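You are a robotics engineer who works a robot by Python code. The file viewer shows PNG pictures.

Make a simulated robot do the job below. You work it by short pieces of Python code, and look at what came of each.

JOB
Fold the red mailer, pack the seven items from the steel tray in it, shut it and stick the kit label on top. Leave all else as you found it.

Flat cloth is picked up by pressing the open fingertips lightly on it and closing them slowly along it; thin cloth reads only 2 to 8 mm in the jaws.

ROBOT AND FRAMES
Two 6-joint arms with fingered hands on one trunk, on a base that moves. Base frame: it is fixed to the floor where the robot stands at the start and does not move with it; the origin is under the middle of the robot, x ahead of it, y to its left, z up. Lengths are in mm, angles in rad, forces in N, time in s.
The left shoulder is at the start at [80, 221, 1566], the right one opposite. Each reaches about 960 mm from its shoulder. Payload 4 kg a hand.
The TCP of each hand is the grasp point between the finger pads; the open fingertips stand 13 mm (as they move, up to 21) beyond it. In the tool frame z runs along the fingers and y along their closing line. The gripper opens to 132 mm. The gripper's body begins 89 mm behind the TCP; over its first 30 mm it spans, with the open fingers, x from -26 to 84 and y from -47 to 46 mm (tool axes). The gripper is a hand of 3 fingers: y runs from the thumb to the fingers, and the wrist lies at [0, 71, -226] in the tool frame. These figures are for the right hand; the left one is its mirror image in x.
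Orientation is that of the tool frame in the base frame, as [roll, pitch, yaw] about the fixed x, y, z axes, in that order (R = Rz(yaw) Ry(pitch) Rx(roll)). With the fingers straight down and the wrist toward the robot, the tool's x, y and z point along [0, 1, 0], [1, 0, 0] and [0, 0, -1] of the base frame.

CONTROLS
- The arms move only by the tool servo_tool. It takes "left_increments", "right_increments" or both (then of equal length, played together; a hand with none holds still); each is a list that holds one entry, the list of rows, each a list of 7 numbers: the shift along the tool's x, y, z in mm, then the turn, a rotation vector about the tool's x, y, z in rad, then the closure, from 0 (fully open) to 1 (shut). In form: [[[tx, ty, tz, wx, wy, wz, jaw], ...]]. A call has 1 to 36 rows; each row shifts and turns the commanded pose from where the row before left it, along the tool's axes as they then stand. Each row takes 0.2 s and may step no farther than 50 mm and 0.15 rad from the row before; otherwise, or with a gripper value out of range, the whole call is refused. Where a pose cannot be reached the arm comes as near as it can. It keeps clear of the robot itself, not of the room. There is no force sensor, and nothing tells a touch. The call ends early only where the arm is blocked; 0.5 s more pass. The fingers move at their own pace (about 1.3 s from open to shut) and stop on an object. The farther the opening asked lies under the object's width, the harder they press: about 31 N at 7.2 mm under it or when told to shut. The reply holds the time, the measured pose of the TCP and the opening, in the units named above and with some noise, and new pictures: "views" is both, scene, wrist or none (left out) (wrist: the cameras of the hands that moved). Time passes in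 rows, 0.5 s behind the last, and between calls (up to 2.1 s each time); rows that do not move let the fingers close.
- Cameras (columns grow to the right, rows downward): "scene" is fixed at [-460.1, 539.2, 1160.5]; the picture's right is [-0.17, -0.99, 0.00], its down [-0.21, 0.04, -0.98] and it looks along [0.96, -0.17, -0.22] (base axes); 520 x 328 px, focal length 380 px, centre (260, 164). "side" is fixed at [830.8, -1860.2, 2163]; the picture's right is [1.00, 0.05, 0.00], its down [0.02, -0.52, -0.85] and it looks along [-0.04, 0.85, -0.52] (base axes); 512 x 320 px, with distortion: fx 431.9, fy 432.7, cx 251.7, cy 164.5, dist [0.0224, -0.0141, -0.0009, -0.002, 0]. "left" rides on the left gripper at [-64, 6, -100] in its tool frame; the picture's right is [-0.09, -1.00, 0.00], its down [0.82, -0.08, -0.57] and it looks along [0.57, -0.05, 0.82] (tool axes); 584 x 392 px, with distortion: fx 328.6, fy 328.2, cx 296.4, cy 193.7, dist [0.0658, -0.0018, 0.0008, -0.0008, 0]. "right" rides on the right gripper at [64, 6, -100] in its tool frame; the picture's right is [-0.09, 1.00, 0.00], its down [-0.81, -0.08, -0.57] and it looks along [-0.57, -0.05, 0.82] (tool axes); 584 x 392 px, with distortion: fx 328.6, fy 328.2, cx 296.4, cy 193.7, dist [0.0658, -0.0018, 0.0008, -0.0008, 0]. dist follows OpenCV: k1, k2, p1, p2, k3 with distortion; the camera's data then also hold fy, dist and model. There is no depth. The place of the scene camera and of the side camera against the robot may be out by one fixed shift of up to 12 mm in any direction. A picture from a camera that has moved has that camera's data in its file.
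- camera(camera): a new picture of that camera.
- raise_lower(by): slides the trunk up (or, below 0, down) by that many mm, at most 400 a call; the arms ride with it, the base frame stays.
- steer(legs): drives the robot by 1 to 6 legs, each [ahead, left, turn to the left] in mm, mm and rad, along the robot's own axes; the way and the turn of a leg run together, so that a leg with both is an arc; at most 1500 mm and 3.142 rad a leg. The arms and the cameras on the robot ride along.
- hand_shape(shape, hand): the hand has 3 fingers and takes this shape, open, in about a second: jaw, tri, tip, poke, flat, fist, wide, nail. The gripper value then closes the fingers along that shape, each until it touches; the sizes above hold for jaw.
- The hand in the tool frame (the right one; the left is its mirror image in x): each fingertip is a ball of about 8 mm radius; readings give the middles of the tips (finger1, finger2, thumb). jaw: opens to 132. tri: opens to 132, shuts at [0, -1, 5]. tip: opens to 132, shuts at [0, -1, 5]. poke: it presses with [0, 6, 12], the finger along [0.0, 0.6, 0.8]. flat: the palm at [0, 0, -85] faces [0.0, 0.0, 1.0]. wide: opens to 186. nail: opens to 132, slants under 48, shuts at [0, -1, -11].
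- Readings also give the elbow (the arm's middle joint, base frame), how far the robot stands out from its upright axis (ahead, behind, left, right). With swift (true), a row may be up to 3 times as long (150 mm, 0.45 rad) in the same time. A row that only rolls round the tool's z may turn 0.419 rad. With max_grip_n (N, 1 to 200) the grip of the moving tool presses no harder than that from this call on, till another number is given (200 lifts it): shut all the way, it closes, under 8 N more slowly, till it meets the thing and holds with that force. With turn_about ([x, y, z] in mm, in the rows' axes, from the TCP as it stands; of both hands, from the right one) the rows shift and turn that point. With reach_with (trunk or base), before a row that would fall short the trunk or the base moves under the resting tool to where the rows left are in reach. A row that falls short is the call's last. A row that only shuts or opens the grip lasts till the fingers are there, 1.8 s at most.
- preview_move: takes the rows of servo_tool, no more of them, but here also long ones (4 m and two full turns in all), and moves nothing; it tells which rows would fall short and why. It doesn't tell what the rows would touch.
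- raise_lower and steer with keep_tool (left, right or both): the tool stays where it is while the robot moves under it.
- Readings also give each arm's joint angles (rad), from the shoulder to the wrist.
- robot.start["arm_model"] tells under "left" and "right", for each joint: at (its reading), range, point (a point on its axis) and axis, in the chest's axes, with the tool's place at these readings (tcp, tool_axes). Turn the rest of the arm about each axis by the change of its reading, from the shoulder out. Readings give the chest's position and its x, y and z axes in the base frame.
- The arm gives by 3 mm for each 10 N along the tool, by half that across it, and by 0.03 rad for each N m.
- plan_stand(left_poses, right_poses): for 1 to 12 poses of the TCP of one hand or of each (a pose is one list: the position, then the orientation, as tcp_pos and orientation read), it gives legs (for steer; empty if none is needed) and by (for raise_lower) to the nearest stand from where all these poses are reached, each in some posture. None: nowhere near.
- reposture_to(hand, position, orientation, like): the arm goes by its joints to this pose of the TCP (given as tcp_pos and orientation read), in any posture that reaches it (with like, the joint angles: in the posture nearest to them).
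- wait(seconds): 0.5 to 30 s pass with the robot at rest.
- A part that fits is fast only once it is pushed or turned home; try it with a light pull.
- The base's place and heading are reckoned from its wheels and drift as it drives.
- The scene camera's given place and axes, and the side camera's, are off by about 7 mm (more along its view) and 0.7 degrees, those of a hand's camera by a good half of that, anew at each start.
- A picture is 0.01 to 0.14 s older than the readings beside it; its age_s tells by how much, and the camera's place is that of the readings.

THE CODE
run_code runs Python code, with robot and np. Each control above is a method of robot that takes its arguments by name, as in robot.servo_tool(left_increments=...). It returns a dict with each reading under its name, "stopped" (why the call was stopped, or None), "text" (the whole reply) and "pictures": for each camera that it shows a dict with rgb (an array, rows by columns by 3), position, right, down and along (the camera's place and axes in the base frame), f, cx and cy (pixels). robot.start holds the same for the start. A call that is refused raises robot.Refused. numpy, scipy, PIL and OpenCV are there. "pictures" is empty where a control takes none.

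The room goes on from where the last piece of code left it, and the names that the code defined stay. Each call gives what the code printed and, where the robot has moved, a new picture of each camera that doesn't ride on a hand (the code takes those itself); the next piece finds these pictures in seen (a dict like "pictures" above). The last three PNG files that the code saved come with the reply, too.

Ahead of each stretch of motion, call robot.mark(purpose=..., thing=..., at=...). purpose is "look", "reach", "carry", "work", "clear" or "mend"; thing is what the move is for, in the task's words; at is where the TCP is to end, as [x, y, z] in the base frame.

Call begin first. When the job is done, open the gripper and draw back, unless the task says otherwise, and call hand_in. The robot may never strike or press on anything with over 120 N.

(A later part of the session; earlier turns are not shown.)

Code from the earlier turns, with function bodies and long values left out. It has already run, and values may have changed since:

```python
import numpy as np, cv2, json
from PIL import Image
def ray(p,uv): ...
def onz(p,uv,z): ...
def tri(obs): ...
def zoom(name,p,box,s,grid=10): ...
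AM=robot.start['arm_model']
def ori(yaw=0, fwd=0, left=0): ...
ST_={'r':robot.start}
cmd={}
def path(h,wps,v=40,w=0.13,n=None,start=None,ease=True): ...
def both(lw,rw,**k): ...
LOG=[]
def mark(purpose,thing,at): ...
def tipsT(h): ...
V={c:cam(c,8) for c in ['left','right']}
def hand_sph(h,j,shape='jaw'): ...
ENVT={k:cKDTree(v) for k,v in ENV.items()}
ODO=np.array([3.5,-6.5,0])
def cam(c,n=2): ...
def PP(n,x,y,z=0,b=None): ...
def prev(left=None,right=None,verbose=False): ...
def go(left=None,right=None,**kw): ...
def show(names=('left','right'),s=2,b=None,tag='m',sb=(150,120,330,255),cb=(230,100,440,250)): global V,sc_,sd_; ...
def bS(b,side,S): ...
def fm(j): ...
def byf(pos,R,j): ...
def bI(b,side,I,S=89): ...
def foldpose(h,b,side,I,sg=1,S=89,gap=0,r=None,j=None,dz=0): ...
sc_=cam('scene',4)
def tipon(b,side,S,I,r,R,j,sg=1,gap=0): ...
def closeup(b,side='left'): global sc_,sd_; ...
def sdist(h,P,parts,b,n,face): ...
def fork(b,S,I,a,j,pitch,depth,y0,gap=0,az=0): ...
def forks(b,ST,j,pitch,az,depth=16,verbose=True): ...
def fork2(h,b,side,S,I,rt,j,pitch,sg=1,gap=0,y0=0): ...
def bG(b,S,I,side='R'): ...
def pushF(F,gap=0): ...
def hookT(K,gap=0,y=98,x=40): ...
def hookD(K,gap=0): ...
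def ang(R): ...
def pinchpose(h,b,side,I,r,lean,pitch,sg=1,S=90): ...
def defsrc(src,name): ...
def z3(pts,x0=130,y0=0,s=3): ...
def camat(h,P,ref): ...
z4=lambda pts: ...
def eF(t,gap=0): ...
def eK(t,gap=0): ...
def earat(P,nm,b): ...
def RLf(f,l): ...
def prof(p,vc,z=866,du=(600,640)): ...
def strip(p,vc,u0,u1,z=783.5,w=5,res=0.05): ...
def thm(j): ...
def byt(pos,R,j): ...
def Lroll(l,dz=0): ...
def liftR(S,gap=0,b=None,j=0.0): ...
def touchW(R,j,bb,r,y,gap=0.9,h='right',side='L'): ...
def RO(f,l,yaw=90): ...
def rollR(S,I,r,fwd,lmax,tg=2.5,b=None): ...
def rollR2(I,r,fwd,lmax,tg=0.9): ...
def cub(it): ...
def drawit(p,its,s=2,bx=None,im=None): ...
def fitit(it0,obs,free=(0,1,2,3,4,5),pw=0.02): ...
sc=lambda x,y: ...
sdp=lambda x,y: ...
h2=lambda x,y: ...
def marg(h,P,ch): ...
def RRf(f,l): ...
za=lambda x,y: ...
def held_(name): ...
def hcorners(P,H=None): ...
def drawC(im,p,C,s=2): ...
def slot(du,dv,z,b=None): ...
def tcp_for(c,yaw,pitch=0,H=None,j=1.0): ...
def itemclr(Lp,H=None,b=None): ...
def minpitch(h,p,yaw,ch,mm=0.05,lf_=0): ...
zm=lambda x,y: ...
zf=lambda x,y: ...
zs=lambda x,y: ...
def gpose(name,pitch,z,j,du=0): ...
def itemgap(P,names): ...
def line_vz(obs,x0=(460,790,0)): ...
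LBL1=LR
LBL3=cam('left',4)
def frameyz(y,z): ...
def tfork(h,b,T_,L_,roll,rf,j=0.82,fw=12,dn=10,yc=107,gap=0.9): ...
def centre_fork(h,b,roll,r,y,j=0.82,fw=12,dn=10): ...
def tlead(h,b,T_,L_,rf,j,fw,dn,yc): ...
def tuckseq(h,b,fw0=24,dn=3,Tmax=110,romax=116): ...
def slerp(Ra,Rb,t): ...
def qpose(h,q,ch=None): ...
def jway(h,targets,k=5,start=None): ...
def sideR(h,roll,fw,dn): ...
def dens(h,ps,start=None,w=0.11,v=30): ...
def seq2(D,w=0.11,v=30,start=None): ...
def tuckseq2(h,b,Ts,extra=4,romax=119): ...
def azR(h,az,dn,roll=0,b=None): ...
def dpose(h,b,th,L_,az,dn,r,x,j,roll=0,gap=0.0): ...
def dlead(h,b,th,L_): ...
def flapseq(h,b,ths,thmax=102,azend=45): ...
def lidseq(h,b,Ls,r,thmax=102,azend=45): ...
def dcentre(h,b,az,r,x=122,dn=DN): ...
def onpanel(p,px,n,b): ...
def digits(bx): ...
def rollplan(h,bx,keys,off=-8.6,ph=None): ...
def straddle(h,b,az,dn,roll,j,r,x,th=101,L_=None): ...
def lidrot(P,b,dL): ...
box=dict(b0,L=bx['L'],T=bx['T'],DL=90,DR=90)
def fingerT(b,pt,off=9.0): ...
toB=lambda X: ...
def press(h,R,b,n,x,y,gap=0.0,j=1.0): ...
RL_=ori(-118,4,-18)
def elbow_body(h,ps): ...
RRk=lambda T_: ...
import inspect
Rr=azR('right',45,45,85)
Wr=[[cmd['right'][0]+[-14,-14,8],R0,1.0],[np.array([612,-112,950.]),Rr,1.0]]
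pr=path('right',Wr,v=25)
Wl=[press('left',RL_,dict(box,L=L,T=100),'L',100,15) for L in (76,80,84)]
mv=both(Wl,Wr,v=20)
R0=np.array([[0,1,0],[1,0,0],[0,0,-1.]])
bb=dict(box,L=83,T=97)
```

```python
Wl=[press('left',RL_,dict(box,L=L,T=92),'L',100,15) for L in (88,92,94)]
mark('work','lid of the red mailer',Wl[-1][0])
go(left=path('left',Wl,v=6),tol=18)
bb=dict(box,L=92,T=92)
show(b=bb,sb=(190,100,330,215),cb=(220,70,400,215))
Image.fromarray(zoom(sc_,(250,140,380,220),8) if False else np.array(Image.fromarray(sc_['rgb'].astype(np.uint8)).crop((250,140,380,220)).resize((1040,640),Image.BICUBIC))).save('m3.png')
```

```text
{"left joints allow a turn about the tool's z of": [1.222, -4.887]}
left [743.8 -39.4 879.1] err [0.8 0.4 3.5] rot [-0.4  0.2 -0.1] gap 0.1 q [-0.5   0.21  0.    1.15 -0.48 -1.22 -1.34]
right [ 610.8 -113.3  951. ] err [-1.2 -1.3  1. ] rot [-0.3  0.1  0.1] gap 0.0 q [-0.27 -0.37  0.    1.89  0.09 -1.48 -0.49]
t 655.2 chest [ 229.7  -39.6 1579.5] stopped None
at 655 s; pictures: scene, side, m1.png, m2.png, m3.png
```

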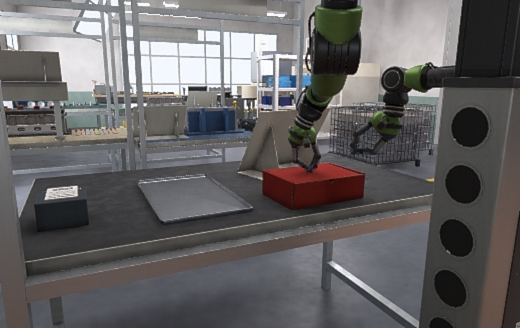

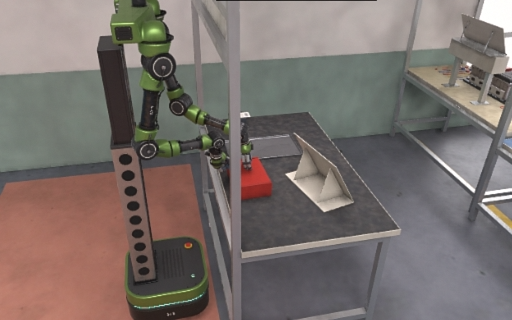

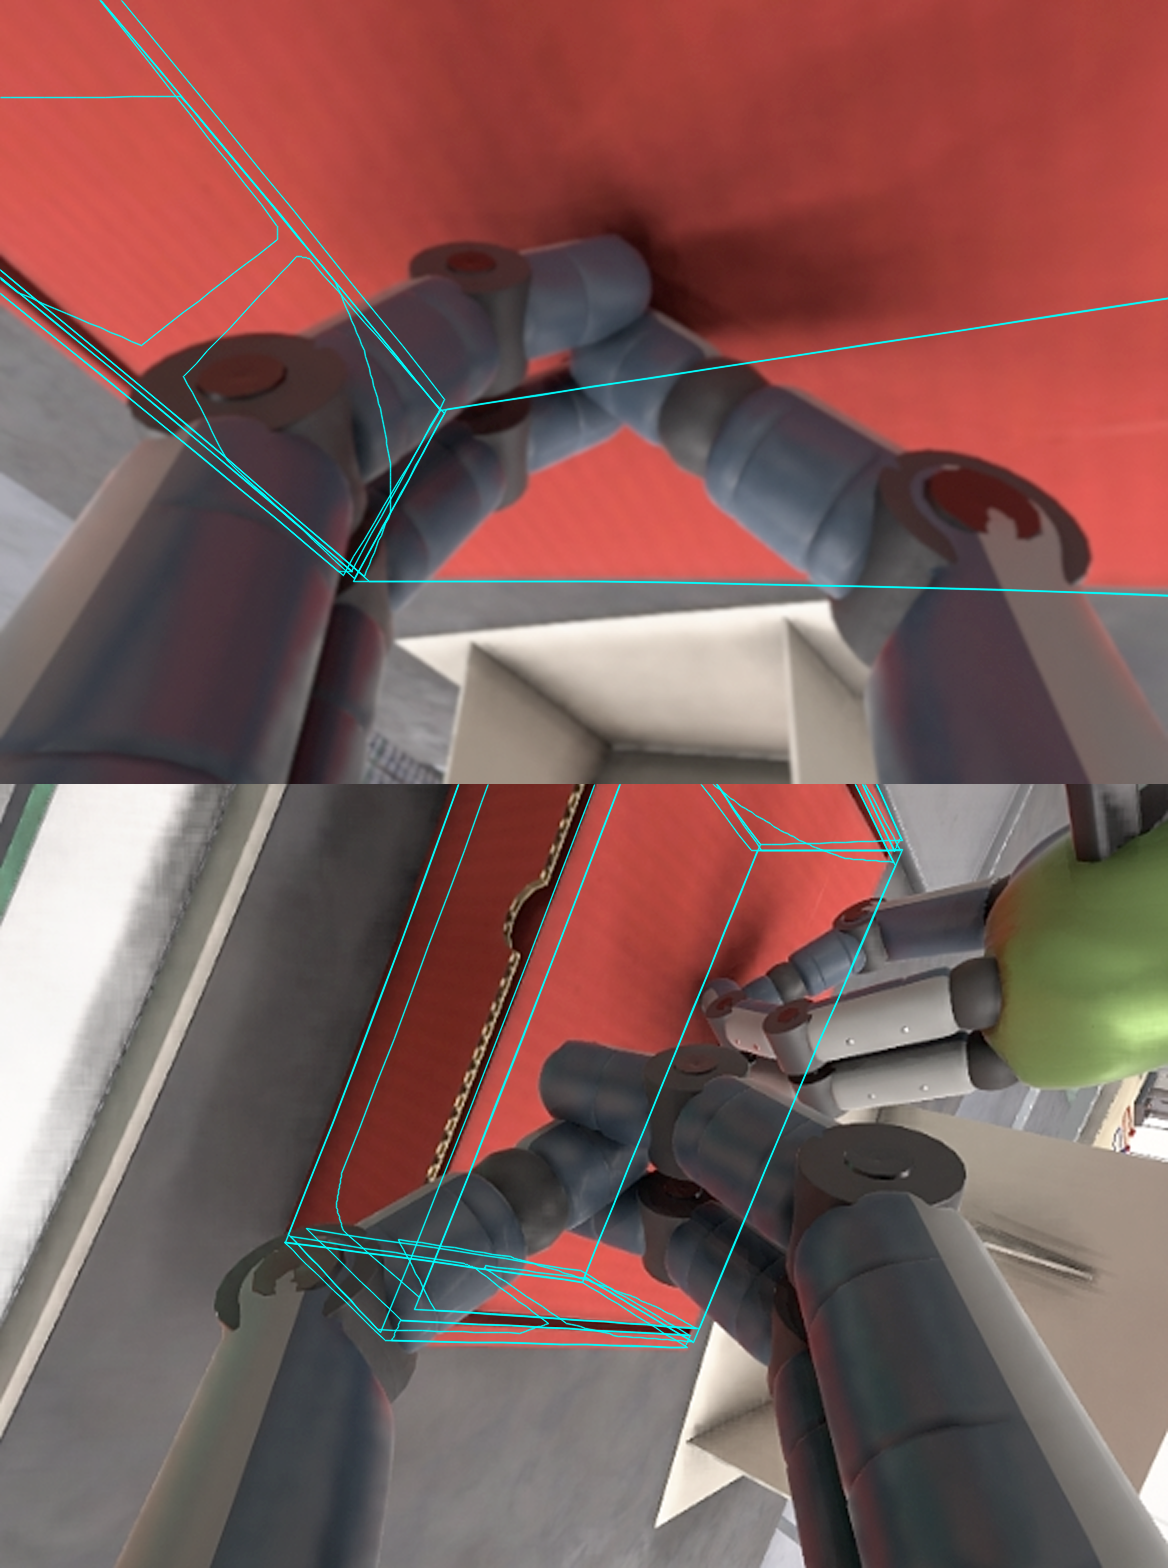

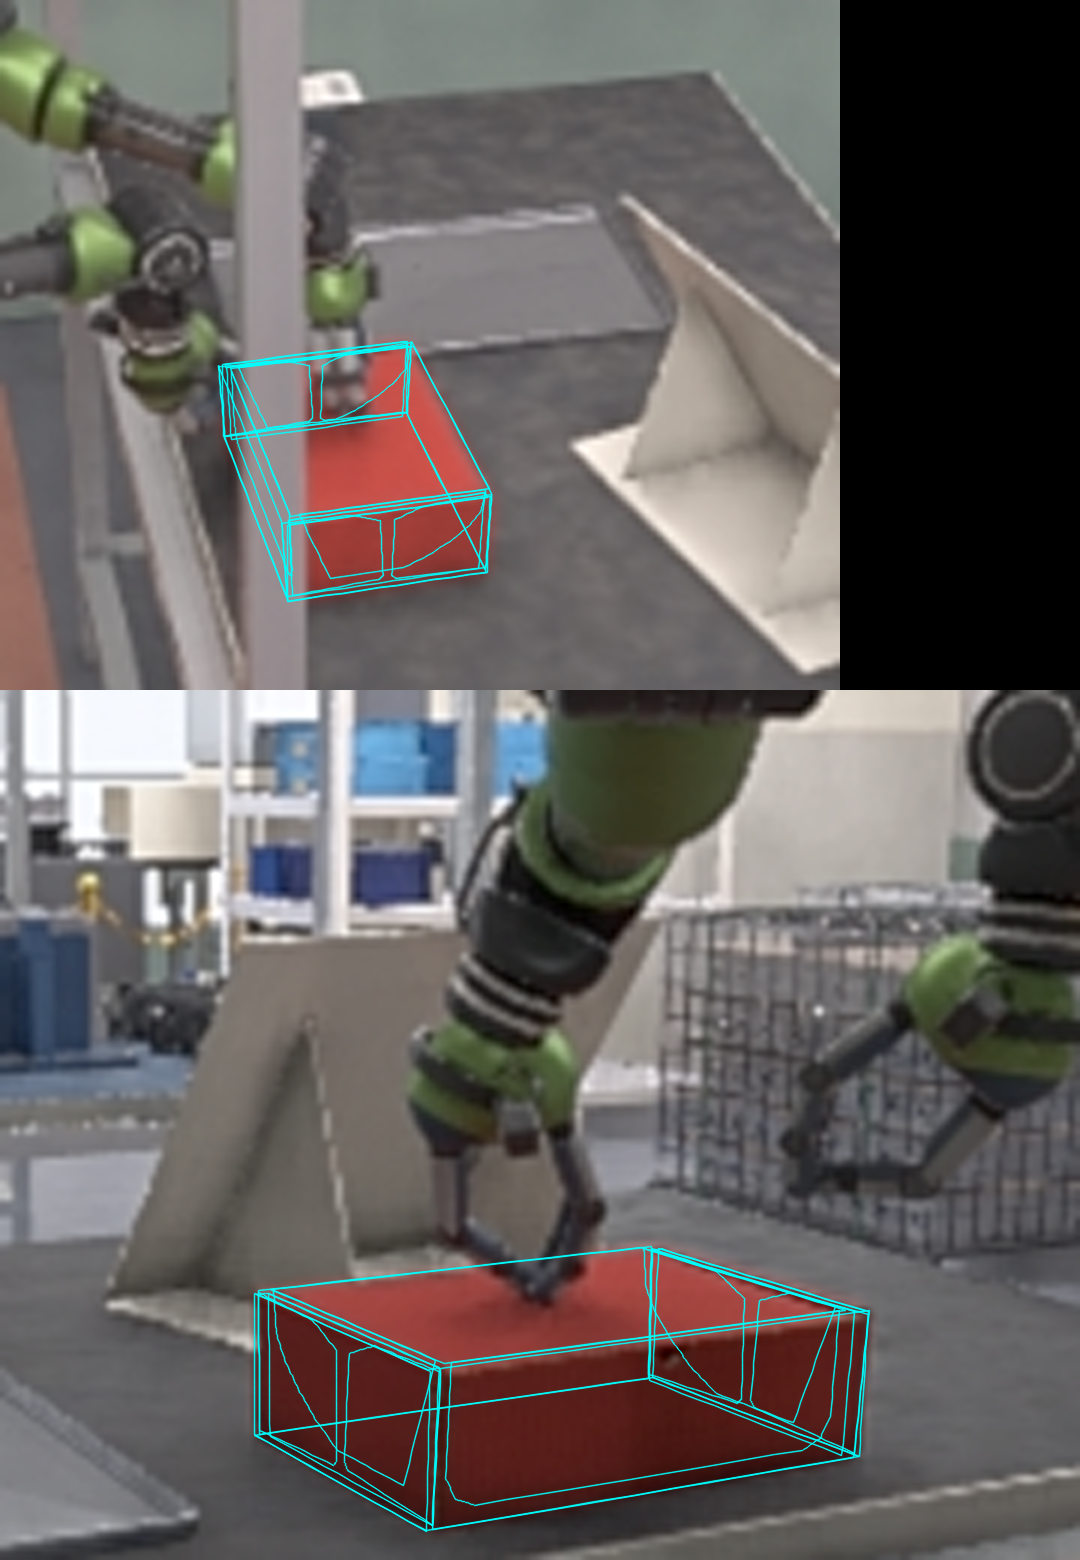

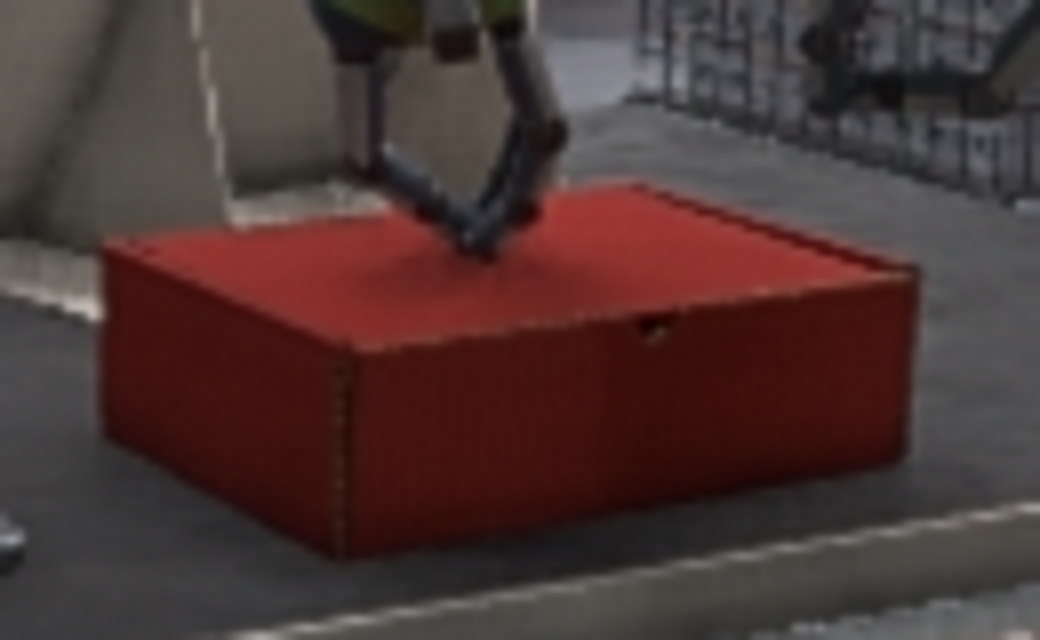

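```python
box=dict(box,L=92,T=92)
SC=cam('scene',10); SD=cam('side',10)
def crop(p,b,s,g=1.0):
    a=np.clip(p['rgb'],0,255).astype(np.uint8)
    a=(255*(a/255.)**g).astype(np.uint8)
    return np.array(Image.fromarray(a).crop(b).resize(((b[2]-b[0])*s,(b[3]-b[1])*s),Image.BICUBIC))
Image.fromarray(crop(SC,(20,170,110,245),12,0.7)).save('a1.png')
Image.fromarray(crop(SD,(220,100,280,140),16,0.7)).save('a2.png')
Image.fromarray(np.vstack([crop(LBL1,(160,230,440,392),4,0.7),crop(LBL3,(160,230,440,392),4,0.7)])).save('a3.png')
for p in (LBL1,LBL3): print(p['position'].round(),p['along'].round(2),p['right'].round(2))
print(SC['position'],SD['position'],ODO)
```

```text
[845. 360. 992.] [-0.    0.63 -0.78] [-0.99 -0.09 -0.07]
[847. 359. 986.] [-0.03  0.63 -0.78] [-0.99 -0.09 -0.04]
[-294.93  625.81 1153.03] [  310.4  -2027.84  2153.49] [ 3.5 -6.5  0. ]
at 655 s; pictures: a1.png, a2.png, a3.png
```

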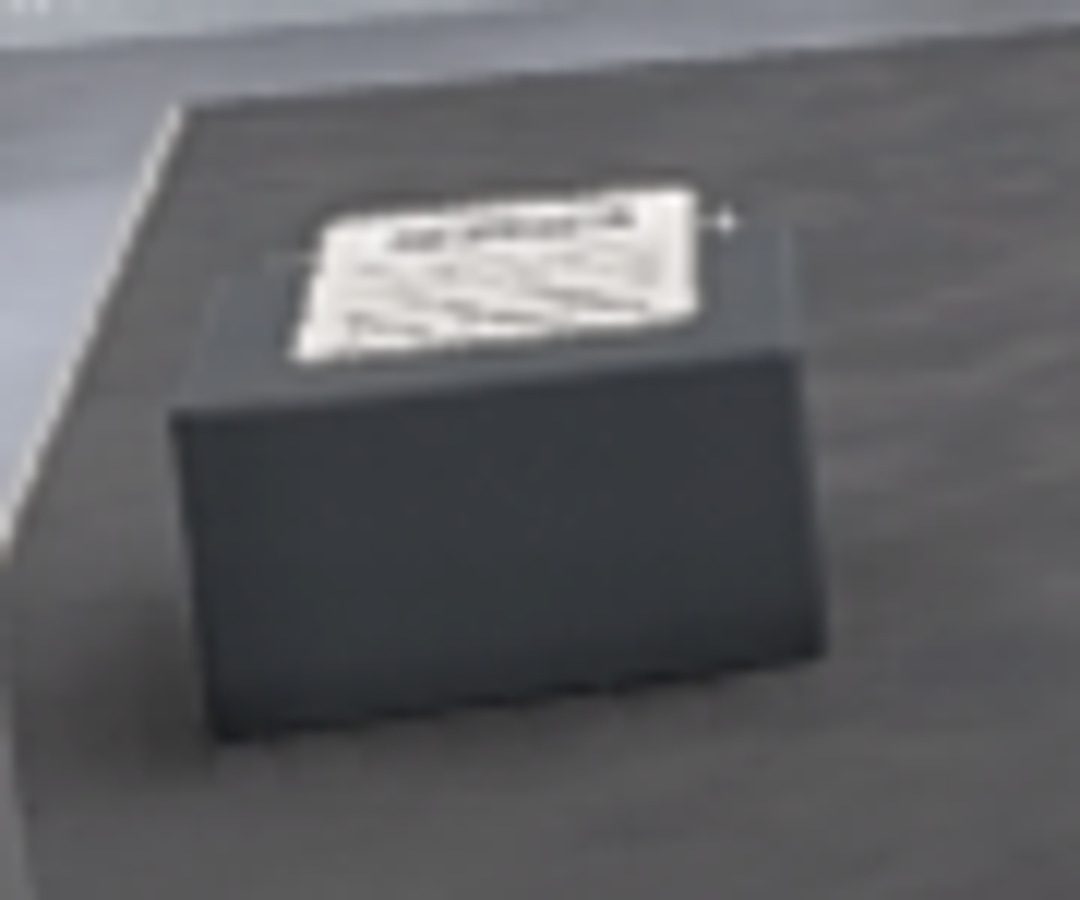

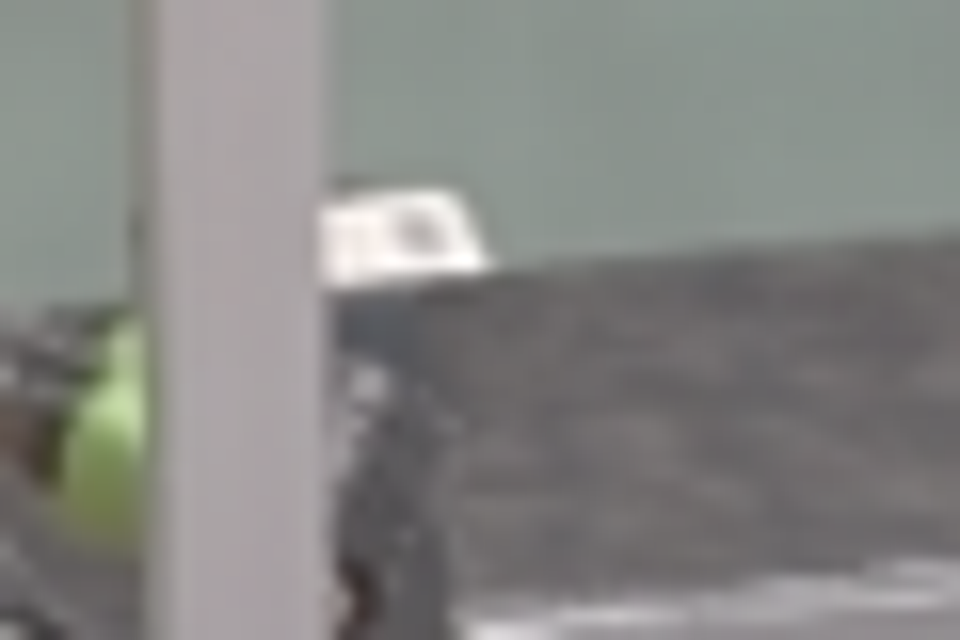

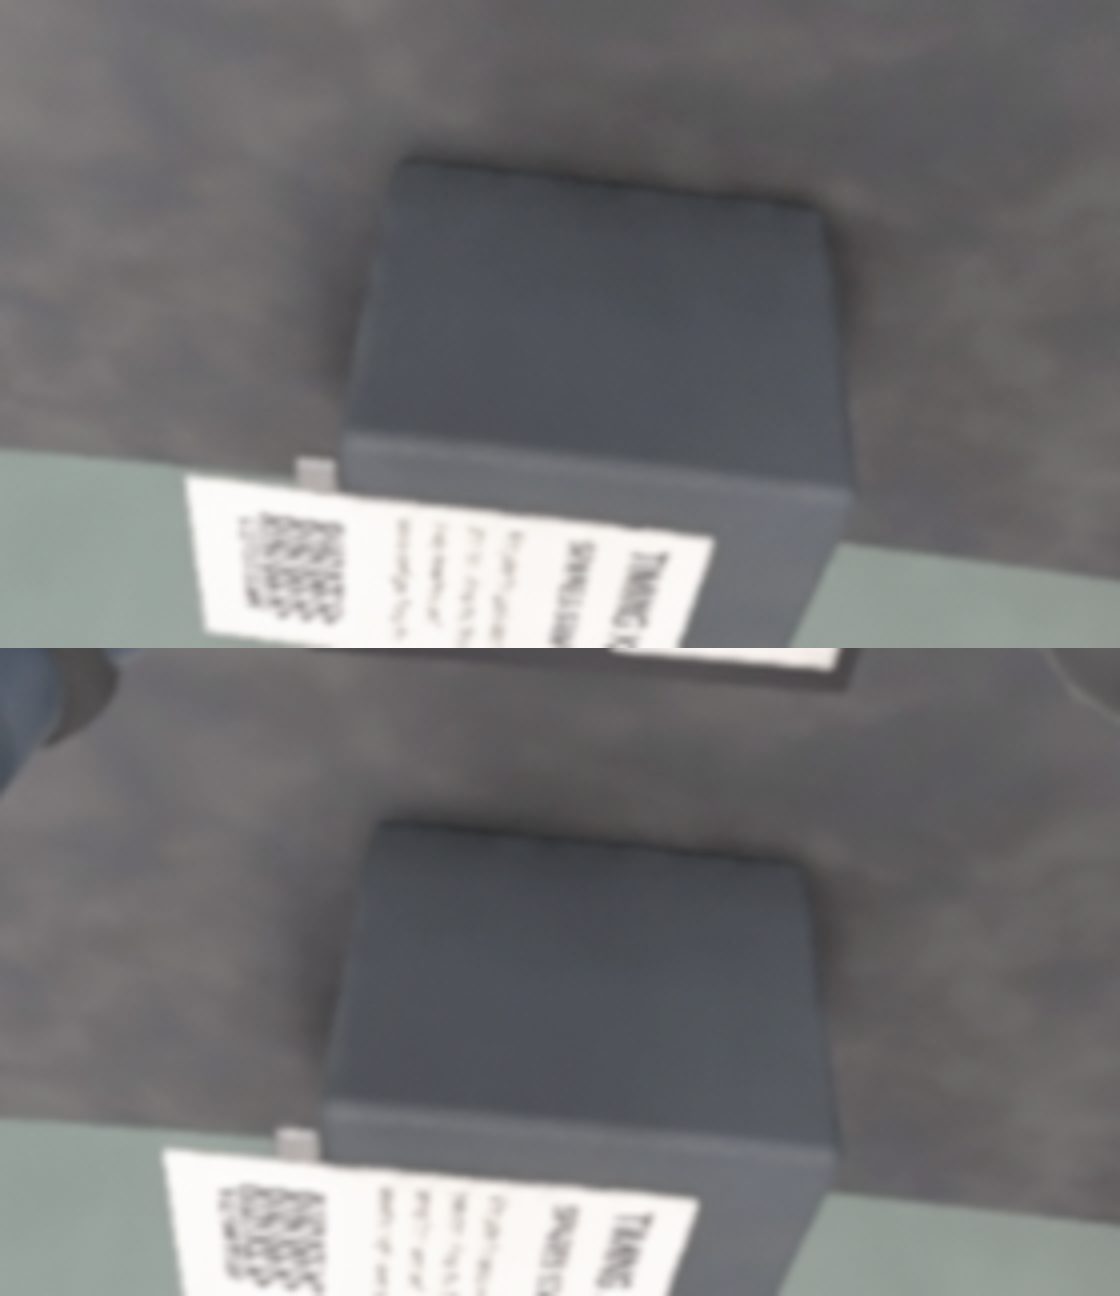

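```python
px=lambda o,s,x,y:np.array([o[0]+x/s-.5,o[1]+y/s-.5])
l1=lambda x,y:px((160,230),4,x,y); l3=lambda x,y:px((160,230),4,x,y-648); sc=lambda x,y:px((20,170),12,x,y); sd=lambda x,y:px((220,100),16,x,y)
print('far-right',tri([(LBL1,l1(186,476)),(SC,sc(694,188)),(SD,sd(492,270))]))
print('far-right',tri([(LBL3,l3(163,1150)),(SC,sc(694,188))]))
print('near-right',tri([(LBL1,l1(714,538)),(SC,sc(697,315))]))
print('near-right',tri([(LBL3,l3(700,1198)),(SC,sc(697,315))]))
print('far-left',tri([(LBL1,l1(205,631)),(SC,sc(325,220)),(SD,sd(455,190))]))
print('blk top near-right',tri([(LBL1,l1(853,492)),(SC,sc(800,350))]))
print('blk foot near-right',tri([(LBL1,l1(820,206)),(SC,sc(828,657))]))
print('blk top far-right',tri([(LBL1,l1(345,436)),(SC,sc(790,222))]))
print('foot',onz(LBL1,l1(402,160),780.5),onz(LBL1,l1(820,206),780.5),onz(SC,sc(215,742),780.5),onz(SC,sc(828,657),780.5))
for z in (860,865,870):
    print(z,[onz(SC,sc(*q),z).round() for q in ((293,362),(697,315),(694,188),(325,220))],[onz(LBL1,l1(*q),z).round() for q in ((714,538),(186,476),(205,631),(298,459),(335,460),(345,436),(853,492))])
print('table far-left corner',onz(SC,sc(182,105),780.5),onz(SC,sc(0,560),780.5))
zoom('a1.png',SC,(0,100,120,328),5)
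zoom('a2.png',SD,(170,0,290,220),6)
print(ENVT.keys())
```

```text
far-right (array([905.96, 652.  , 854.7 ]), [array([ 2.2, -0.6]), array([0., 0.]), array([ 0.2, -0.1])])
far-right (array([906.96, 652.14, 854.74]), [array([ 0.1, -0.2]), array([-0., -0.])])
near-right (array([792.64, 652.05, 855.07]), [array([ 0.4, -1.5]), array([-0.3, -0.4])])
near-right (array([791.83, 651.78, 854.8 ]), [array([ 0.2, -0.8]), array([-0.1, -0.2])])
far-left (array([906.79, 731.22, 855.6 ]), [array([1.9, 0.8]), array([-0.,  0.]), array([0.3, 0. ])])
blk top near-right (array([766.67, 632.  , 851.77]), [array([ 0.4, -1.5]), array([-0.3, -0.4])])
blk foot near-right (array([766.3 , 632.43, 780.51]), [array([ 0.4, -1.1]), array([-0.3, -0.3])])
blk top far-right (array([873.35, 631.76, 852.94]), [array([ 0.3, -0.9]), array([-0.1, -0.2])])
foot [873.21 634.7  780.5 ] [766.28 634.24 780.5 ] [763.74 750.07 780.5 ] [763.68 631.69 780.5 ]
860 [array([768., 728., 860.]), array([771., 651., 860.]), array([885., 652., 860.]), array([889., 730., 860.])] [array([794., 644., 860.]), array([906., 642., 860.]), array([907., 718., 860.]), array([882., 630., 860.]), array([874., 629., 860.]), array([872., 619., 860.]), array([771., 618., 860.])]
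865 [array([750., 726., 865.]), array([753., 651., 865.]), array([865., 651., 865.]), array([869., 728., 865.])] [array([796., 633., 865.]), array([903., 631., 865.]), array([904., 704., 865.]), array([880., 620., 865.]), array([873., 619., 865.]), array([871., 610., 865.]), array([774., 609., 865.])]
870 [array([732., 724., 870.]), array([734., 650., 870.]), array([845., 651., 870.]), array([849., 726., 870.])] [array([798., 623., 870.]), array([901., 621., 870.]), array([902., 691., 870.]), array([879., 610., 870.]), array([872., 609., 870.]), array([870., 600., 870.]), array([777., 599., 870.])]
table far-left corner [1385.13  809.67  780.5 ] [911.36 805.91 780.5 ]
dict_keys(['post', 'bar', 'stand', 'tray', 'body'])
at 655 s; pictures: a1.png, a2.png
```

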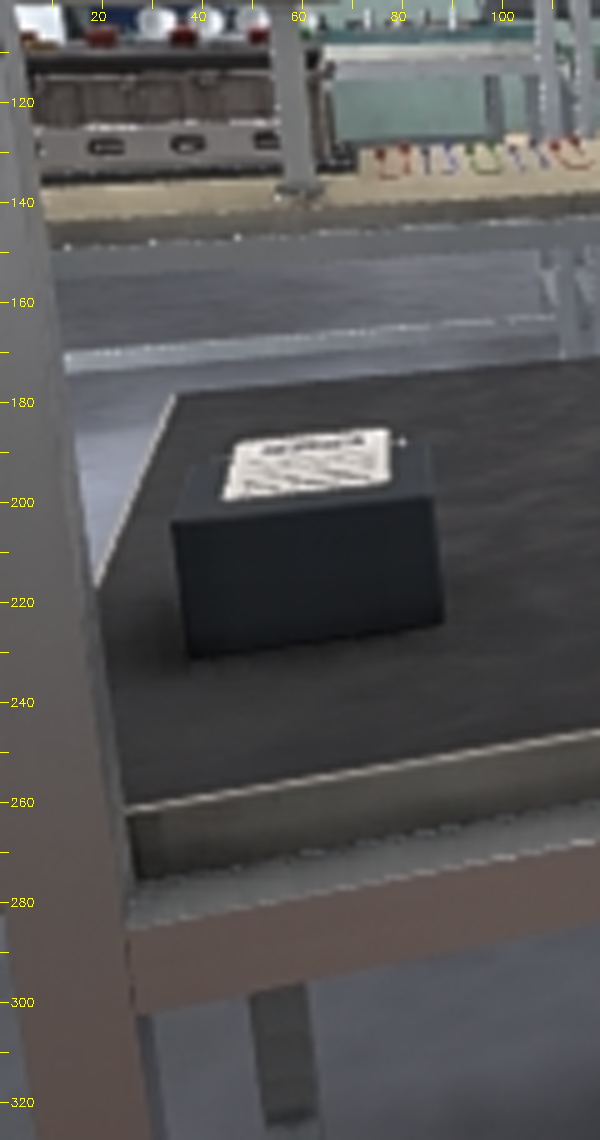

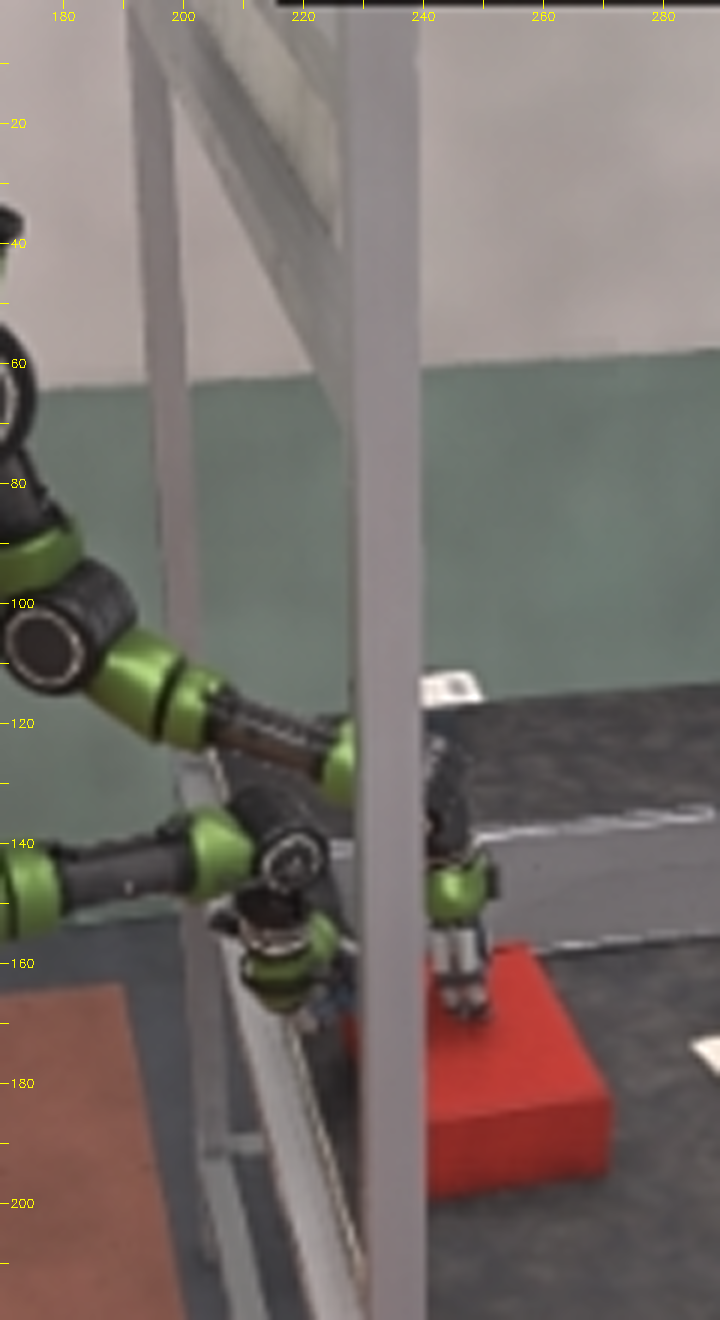

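```python
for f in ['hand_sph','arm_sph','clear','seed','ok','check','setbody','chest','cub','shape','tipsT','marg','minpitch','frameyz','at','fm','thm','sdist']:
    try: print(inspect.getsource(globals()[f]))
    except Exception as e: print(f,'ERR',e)
print(ST_['r']['text'])
for j in (1,0.9,0.8,0.7):
    hs=hand_sph('left',j,'jaw'); print(j,{k:(round((v[:,1]-v[:,3]).min()),round((v[:,1]+v[:,3]).max())) for k,v in hs.items()})
# left post
for q in ((25.5,270),(19.5,217),(9,150),(4,100)):
    d=ray(SC,np.array(q,float)); t=(588-SC['position'][0])/d[0]; print((SC['position']+d*t).round())
```

```text
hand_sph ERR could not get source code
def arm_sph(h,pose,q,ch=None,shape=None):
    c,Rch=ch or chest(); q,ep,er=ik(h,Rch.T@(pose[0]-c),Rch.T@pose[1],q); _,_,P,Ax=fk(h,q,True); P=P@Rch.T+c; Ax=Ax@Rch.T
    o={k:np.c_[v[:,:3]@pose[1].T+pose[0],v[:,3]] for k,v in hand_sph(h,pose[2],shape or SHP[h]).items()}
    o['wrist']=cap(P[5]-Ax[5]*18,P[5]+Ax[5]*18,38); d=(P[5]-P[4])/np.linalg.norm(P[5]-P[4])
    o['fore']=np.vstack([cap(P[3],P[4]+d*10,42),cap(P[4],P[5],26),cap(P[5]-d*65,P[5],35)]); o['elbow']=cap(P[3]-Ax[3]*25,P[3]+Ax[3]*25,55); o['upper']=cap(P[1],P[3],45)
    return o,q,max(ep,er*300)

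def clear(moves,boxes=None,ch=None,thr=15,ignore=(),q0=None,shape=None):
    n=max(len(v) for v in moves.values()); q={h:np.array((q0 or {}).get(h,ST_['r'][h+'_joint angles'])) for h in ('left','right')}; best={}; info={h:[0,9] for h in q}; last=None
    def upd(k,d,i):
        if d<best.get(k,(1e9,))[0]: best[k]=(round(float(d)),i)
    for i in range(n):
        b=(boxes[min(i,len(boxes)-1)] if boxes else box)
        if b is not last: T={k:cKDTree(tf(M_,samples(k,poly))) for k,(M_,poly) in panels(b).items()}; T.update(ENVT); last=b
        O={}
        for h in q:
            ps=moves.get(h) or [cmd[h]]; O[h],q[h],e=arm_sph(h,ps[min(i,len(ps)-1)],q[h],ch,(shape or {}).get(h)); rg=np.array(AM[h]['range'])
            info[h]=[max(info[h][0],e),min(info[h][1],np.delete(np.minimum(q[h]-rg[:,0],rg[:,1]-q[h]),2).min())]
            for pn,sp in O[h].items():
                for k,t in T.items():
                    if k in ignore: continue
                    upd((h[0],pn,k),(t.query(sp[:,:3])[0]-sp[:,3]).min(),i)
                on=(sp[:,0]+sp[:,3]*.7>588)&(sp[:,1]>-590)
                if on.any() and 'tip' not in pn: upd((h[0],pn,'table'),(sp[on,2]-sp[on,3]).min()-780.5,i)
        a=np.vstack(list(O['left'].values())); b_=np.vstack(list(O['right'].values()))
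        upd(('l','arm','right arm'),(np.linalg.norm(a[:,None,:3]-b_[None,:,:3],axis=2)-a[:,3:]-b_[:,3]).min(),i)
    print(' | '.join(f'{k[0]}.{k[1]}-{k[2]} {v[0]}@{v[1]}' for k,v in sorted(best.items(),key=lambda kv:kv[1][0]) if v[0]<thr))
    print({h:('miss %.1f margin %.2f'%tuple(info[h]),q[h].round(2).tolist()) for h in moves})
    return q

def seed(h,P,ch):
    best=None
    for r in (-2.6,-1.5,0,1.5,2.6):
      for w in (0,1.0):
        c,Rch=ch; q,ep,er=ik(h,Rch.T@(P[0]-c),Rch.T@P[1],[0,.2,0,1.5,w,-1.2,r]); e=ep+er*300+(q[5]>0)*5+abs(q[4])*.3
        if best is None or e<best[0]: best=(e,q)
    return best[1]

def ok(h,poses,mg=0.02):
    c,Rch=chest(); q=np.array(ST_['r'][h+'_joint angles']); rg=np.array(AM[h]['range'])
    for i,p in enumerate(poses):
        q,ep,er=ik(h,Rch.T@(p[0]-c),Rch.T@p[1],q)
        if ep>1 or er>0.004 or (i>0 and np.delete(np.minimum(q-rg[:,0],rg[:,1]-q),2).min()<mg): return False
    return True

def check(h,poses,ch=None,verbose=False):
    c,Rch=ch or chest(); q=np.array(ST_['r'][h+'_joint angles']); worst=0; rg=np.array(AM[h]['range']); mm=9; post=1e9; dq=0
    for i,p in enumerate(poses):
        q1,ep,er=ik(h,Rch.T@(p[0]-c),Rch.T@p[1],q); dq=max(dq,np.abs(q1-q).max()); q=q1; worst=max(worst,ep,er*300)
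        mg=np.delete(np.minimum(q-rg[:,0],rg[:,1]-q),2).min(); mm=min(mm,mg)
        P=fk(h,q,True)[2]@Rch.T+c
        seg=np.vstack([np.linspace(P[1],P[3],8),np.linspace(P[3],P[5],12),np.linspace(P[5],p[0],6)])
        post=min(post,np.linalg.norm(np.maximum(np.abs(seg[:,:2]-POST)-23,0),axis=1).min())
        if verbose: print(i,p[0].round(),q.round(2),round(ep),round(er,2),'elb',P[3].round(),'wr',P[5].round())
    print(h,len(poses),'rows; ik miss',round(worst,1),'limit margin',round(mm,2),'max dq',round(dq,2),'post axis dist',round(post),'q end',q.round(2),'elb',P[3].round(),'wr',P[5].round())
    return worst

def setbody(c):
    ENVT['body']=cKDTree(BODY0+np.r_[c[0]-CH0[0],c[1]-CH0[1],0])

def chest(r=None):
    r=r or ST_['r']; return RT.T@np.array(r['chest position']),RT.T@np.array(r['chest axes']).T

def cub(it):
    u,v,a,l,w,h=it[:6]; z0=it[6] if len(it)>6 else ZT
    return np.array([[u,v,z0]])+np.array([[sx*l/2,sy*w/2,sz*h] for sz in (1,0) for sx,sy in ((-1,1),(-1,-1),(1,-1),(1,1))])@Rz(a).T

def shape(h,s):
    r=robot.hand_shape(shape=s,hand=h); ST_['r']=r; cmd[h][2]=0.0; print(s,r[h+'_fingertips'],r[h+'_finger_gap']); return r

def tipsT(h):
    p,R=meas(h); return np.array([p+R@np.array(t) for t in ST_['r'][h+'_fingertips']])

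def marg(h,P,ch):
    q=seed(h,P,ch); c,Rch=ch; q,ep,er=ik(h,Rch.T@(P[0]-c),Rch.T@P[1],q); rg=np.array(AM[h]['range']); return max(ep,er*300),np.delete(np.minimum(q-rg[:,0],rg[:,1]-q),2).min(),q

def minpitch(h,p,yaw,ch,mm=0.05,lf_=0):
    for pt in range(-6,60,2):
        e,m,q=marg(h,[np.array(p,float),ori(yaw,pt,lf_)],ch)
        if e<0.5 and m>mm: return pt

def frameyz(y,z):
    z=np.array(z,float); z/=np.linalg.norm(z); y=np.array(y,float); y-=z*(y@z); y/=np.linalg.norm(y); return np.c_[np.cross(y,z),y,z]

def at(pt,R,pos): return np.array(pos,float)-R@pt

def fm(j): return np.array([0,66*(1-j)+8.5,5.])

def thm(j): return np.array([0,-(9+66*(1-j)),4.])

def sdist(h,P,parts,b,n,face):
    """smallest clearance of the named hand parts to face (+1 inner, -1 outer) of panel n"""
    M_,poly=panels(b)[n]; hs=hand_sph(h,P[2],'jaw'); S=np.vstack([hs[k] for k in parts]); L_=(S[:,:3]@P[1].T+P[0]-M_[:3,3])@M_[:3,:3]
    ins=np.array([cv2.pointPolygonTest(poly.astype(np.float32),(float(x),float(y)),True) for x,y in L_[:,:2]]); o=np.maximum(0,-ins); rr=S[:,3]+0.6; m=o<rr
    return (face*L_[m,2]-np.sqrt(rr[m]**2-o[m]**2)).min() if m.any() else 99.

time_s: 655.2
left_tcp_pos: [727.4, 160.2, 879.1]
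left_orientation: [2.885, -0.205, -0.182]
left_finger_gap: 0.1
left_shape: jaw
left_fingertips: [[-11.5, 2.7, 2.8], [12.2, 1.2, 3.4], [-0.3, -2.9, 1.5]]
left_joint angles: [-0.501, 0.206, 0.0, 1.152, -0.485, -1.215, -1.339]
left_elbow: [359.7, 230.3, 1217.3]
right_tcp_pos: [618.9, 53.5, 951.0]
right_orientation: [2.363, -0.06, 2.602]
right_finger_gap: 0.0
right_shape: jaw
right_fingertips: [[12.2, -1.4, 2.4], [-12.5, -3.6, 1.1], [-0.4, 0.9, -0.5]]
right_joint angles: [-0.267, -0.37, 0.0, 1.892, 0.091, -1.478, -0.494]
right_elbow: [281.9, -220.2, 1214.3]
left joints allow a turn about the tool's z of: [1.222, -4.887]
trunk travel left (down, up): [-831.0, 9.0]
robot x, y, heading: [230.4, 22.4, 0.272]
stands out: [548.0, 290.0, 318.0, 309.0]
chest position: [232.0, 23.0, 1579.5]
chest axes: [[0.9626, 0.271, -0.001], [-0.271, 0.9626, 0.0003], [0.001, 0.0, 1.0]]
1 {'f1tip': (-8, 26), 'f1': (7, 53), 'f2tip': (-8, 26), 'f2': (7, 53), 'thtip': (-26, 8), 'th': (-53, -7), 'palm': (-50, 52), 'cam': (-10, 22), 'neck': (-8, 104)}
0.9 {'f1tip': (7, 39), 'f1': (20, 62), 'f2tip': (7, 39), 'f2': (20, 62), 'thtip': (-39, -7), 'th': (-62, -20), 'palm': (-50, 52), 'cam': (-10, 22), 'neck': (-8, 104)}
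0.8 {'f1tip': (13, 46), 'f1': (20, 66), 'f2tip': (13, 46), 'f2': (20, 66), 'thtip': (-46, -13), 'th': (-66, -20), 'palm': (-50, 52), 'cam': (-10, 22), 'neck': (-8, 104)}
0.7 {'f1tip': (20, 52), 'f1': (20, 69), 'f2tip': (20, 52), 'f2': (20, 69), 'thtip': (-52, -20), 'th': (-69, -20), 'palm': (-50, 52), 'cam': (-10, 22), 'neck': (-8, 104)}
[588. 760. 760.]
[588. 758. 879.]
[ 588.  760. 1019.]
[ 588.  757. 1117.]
at 655 s; pictures: none, as the robot has not moved
```

```python
seenS={}
for r in LOG:
    for h in ('left','right'):
        s=r.get(h+'_shape')
        if s and s!='jaw': print(round(r['time_s']),h,s,r[h+'_finger_gap'],r[h+'_fingertips'])
print(len(LOG))
k=0
for r in LOG:
    for h in ('left','right'):
        g=r[h+'_finger_gap']
        if 0.3<g<45 and (h,round(g)) not in seenS:
            seenS[(h,round(g))]=1; print(round(r['time_s']),h,g,r[h+'_fingertips'])
print([k for k in robot.start.keys()])
print(robot.start['text'][:3000])
```

```text
19 right nail 39.4 [[12.2, 27.2, -11.7], [-11.6, 27.6, -11.0], [-0.4, -28.9, -11.7]]
21 right nail 40.5 [[11.5, 26.5, -11.1], [-11.1, 26.4, -11.2], [-0.4, -28.9, -11.7]]
22 right nail 40.5 [[11.5, 26.5, -11.1], [-11.1, 26.4, -11.2], [-0.4, -28.9, -11.7]]
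24 right nail 40.5 [[11.5, 26.5, -11.1], [-11.1, 26.4, -11.2], [-0.4, -28.9, -11.7]]
26 right nail 40.5 [[11.5, 26.5, -11.1], [-11.1, 26.4, -11.2], [0.2, -30.4, -12.1]]
29 right nail 40.4 [[11.5, 26.5, -11.1], [-11.1, 26.4, -11.2], [-0.2, -29.1, -11.7]]
32 right nail 40.4 [[11.5, 26.5, -11.1], [-11.1, 26.4, -11.2], [-0.2, -29.1, -11.7]]
34 right nail 40.4 [[11.5, 26.5, -11.1], [-11.1, 26.4, -11.2], [-0.2, -29.1, -11.7]]
36 right nail 39.5 [[11.5, 26.5, -11.1], [-11.1, 26.4, -11.2], [-0.2, -29.1, -11.7]]
38 right nail 40.7 [[11.5, 26.5, -11.1], [-11.1, 26.4, -11.2], [-0.2, -29.1, -11.7]]
38 right nail 40.9 [[11.5, 26.5, -11.1], [-11.1, 26.4, -11.2], [0.5, -30.5, -11.9]]
40 right nail 39.0 [[11.5, 26.5, -11.1], [-11.1, 26.4, -11.2], [-0.4, -28.5, -11.3]]
42 right nail 46.2 [[12.7, 31.5, -10.9], [-12.1, 30.7, -10.5], [0.2, -32.3, -12.4]]
43 right nail 46.5 [[12.7, 31.5, -10.9], [-12.1, 30.7, -10.5], [0.2, -32.3, -12.4]]
45 right nail 48.3 [[12.7, 31.5, -10.9], [-12.1, 30.7, -10.5], [0.2, -33.4, -10.9]]
48 right nail 46.5 [[12.7, 31.5, -10.9], [-12.1, 30.7, -10.5], [-0.4, -32.1, -11.9]]
50 right nail 46.5 [[12.7, 31.5, -10.9], [-12.1, 30.7, -10.5], [-0.4, -32.1, -11.9]]
52 right nail 46.2 [[12.7, 31.5, -10.9], [-12.1, 30.7, -10.5], [-0.4, -32.1, -11.9]]
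53 right nail 46.2 [[12.7, 31.5, -10.9], [-12.1, 30.7, -10.5], [-0.4, -32.1, -11.9]]
55 right nail 47.6 [[12.7, 31.5, -10.9], [-12.1, 30.7, -10.5], [-0.7, -32.9, -12.7]]
57 right nail 47.5 [[12.7, 31.5, -10.9], [-12.1, 30.7, -10.5], [0.0, -34.6, -11.7]]
59 right nail 46.2 [[12.7, 31.5, -10.9], [-12.1, 30.7, -10.5], [-1.0, -31.9, -11.7]]
62 right nail 0.8 [[11.9, 8.1, -12.2], [-11.9, 7.9, -12.0], [-0.5, -6.7, -14.0]]
63 right nail 0.0 [[12.2, 6.9, -12.3], [-12.0, 8.8, -10.6], [-0.5, -6.7, -14.0]]
65 right nail 0.0 [[12.2, 6.9, -12.3], [-12.0, 8.8, -10.6], [-0.5, -6.7, -14.0]]
67 right nail 0.0 [[11.5, 5.5, -12.6], [-12.0, 8.8, -10.6], [-0.5, -6.7, -14.0]]
70 right nail 0.0 [[12.0, 1.7, -13.5], [-11.6, 1.9, -13.0], [-0.1, -1.0, -15.9]]
82 right nail 0.0 [[12.5, 3.3, -13.4], [-11.6, 2.5, -12.2], [0.3, -1.2, -14.8]]
85 right nail 0.0 [[12.5, 3.3, -13.4], [-12.6, 2.2, -11.2], [0.3, -1.2, -14.8]]
95 right nail 0.0 [[12.6, 1.8, -13.7], [-11.7, 1.7, -11.8], [0.3, -1.2, -14.8]]
109 right nail 0.0 [[12.1, 2.1, -13.3], [-11.7, 1.7, -11.8], [0.6, 0.5, -15.3]]
128 right nail 0.0 [[12.6, 3.7, -12.3], [-12.2, 2.2, -11.0], [-0.6, 0.0, -15.1]]
132 right nail 0.0 [[12.4, 3.8, -13.0], [-12.2, 2.2, -11.0], [-0.6, 0.0, -15.1]]
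140 right nail 0.0 [[12.4, 3.8, -13.0], [-12.2, 2.2, -11.0], [-0.6, 0.0, -15.1]]
154 right nail 0.0 [[11.8, 0.9, -13.3], [-12.8, 2.6, -11.3], [-0.2, -1.2, -14.8]]
163 right nail 0.0 [[12.0, 2.7, -11.1], [-12.3, 3.2, -10.1], [0.4, -0.9, -13.9]]
176 right nail 0.0 [[12.0, 2.7, -11.1], [-12.3, 3.2, -10.1], [0.3, -0.5, -15.6]]
144
19 right 39.4 [[12.2, 27.2, -11.7], [-11.6, 27.6, -11.0], [-0.4, -28.9, -11.7]]
21 right 40.5 [[11.5, 26.5, -11.1], [-11.1, 26.4, -11.2], [-0.4, -28.9, -11.7]]
38 right 40.7 [[11.5, 26.5, -11.1], [-11.1, 26.4, -11.2], [-0.2, -29.1, -11.7]]
62 right 0.8 [[11.9, 8.1, -12.2], [-11.9, 7.9, -12.0], [-0.5, -6.7, -14.0]]
181 right 0.5 [[11.9, 6.7, 5.9], [-11.4, 6.5, 5.0], [-0.5, -5.6, 3.4]]
227 left 42.9 [[-11.6, 28.4, 4.8], [11.7, 29.0, 4.9], [0.5, -30.3, 4.1]]
230 left 41.0 [[-11.9, 30.6, 4.1], [11.7, 29.0, 4.9], [-0.4, -26.6, 4.0]]
232 left 44.3 [[-11.9, 29.2, 4.8], [11.7, 29.0, 4.9], [0.0, -33.0, 3.6]]
316 left 27.8 [[-11.8, 22.4, 5.3], [12.3, 20.4, 5.0], [0.1, -18.7, 2.2]]
328 left 14.0 [[-12.0, 11.9, 3.0], [12.4, 11.6, 3.9], [-0.8, -9.5, 1.3]]
358 left 13.4 [[-11.6, 10.6, 2.5], [11.7, 11.5, 2.4], [1.0, -8.8, 1.4]]
465 right 35.1 [[12.4, 25.7, 4.5], [-12.4, 24.5, 5.1], [0.6, -21.5, 3.0]]
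470 right 14.3 [[11.6, 12.6, 2.3], [-11.5, 11.7, 3.5], [-0.1, -8.3, 0.6]]
490 left 36.2 [[-12.5, 25.6, 5.6], [12.5, 26.3, 4.5], [0.6, -25.7, 3.6]]
573 left 24.1 [[-12.3, 19.5, 5.4], [11.9, 19.4, 5.3], [-0.2, -19.6, 2.5]]
579 left 39.4 [[-12.4, 28.5, 6.1], [12.0, 28.5, 6.7], [-0.5, -29.0, 4.6]]
606 right 25.0 [[12.2, 21.0, 5.7], [-12.2, 20.8, 5.1], [-0.3, -21.0, 3.7]]
610 right 27.2 [[11.8, 23.7, 5.7], [-12.2, 19.1, 4.6], [-0.2, -23.0, 3.7]]
614 left 25.9 [[-12.2, 20.2, 5.2], [12.3, 21.9, 4.7], [0.1, -22.4, 3.8]]
618 left 31.3 [[-12.3, 24.9, 4.7], [12.1, 23.4, 5.0], [0.1, -25.2, 5.1]]
618 right 31.2 [[12.1, 24.0, 5.2], [-11.5, 24.4, 5.8], [-0.4, -25.0, 4.0]]
623 right 32.3 [[12.1, 24.0, 5.2], [-11.2, 24.4, 5.4], [-0.4, -25.0, 4.0]]
626 left 33.5 [[-12.3, 26.6, 6.1], [11.7, 23.6, 4.9], [0.3, -24.9, 4.6]]
626 right 32.9 [[12.2, 26.9, 4.3], [-11.2, 24.4, 5.4], [0.3, -26.2, 4.1]]
629 left 33.1 [[-11.8, 24.7, 5.1], [11.7, 23.6, 4.9], [0.3, -24.9, 4.6]]
['stopped', 'text', 'time_s', 'left_tcp_pos', 'left_orientation', 'left_finger_gap', 'left_shape', 'left_fingertips', 'left_joint angles', 'left_elbow', 'right_tcp_pos', 'right_orientation', 'right_finger_gap', 'right_shape', 'right_fingertips', 'right_joint angles', 'right_elbow', 'trunk travel left (down, up)', 'robot x, y, heading', 'stands out', 'chest position', 'chest axes', 'pictures', 'arm_model']
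time_s: 0.0
left_tcp_pos: [728.5, 219.6, 1027.9]
left_orientation: [2.644, 0.001, 1.571]
left_finger_gap: 132.2
left_shape: jaw
left_fingertips: [[-11.6, 73.8, 5.3], [11.9, 73.9, 4.9], [-0.1, -74.9, 4.4]]
left_joint angles: [0.0, 0.642, 0.0, 0.962, 0.0, -1.799, 0.0]
left_elbow: [334.6, 223.8, 1289.3]
right_tcp_pos: [547.1, -507.6, 949.3]
right_orientation: [3.141, 0.0, 1.571]
right_finger_gap: 131.5
right_shape: jaw
right_fingertips: [[12.1, 73.8, 5.2], [-11.6, 74.3, 5.4], [-0.4, -75.3, 4.7]]
right_joint angles: [0.492, 0.885, 0.0, 0.248, -0.312, -1.758, -0.45]
right_elbow: [356.1, -367.5, 1359.2]
trunk travel left (down, up): [-819.0, 21.0]
robot x, y, heading: [2.4, 1.1, 0.001]
stands out: [807.0, 290.0, 291.0, 561.0]
chest position: [5.5, -1.0, 1566.3]
chest axes: [[1.0, 0.0, -0.0036], [0.0, 1.0, 0.0008], [0.0036, -0.0008, 1.0]]
at 655 s; pictures: none, as the robot has not moved
```

```python
p=cmd['left'][0]
mark('clear','lid of the red mailer',p+[0,12,50])
go(left=path('left',[[p+[0,1,15],None,None],[p+[0,12,50],None,None]],v=22))
show(b=box,sb=(190,100,330,215),cb=(220,70,400,215))
Image.fromarray(np.vstack([crop(sc_,(250,140,380,220),8),crop(V['right'],(160,0,420,160),4)])).save('m3.png')
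print(AM['left']['range'],AM['right']['range'])
```

```text
{"left joints allow a turn about the tool's z of": [1.222, -4.712]}
left [743.7 -27.2 925.9] err [0.7 0.5 0.3] rot [-0.4  0.2 -0.1] gap 0.1 q [-0.48  0.15  0.    1.36 -0.46 -1.35 -1.44]
right [ 610.9 -113.2  951.4] err [-1.1 -1.2  1.4] rot [-0.3  0.1  0.1] gap 0.0 q [-0.27 -0.37  0.    1.89  0.09 -1.48 -0.49]
t 656.6 chest [ 230.4  -39.7 1579.4] stopped None
[[-1.8675, 1.8675], [-1.15192, 2.16421], [0.0, 0.0], [0.03491, 2.56563], [-2.86234, 2.86234], [-2.00713, 2.00713], [-3.00197, 3.00197]] [[-1.8675, 1.8675], [-1.15192, 2.16421], [0.0, 0.0], [0.03491, 2.56563], [-2.86234, 2.86234], [-2.00713, 2.00713], [-3.00197, 3.00197]]
at 657 s; pictures: scene, side, m1.png, m2.png, m3.png
```

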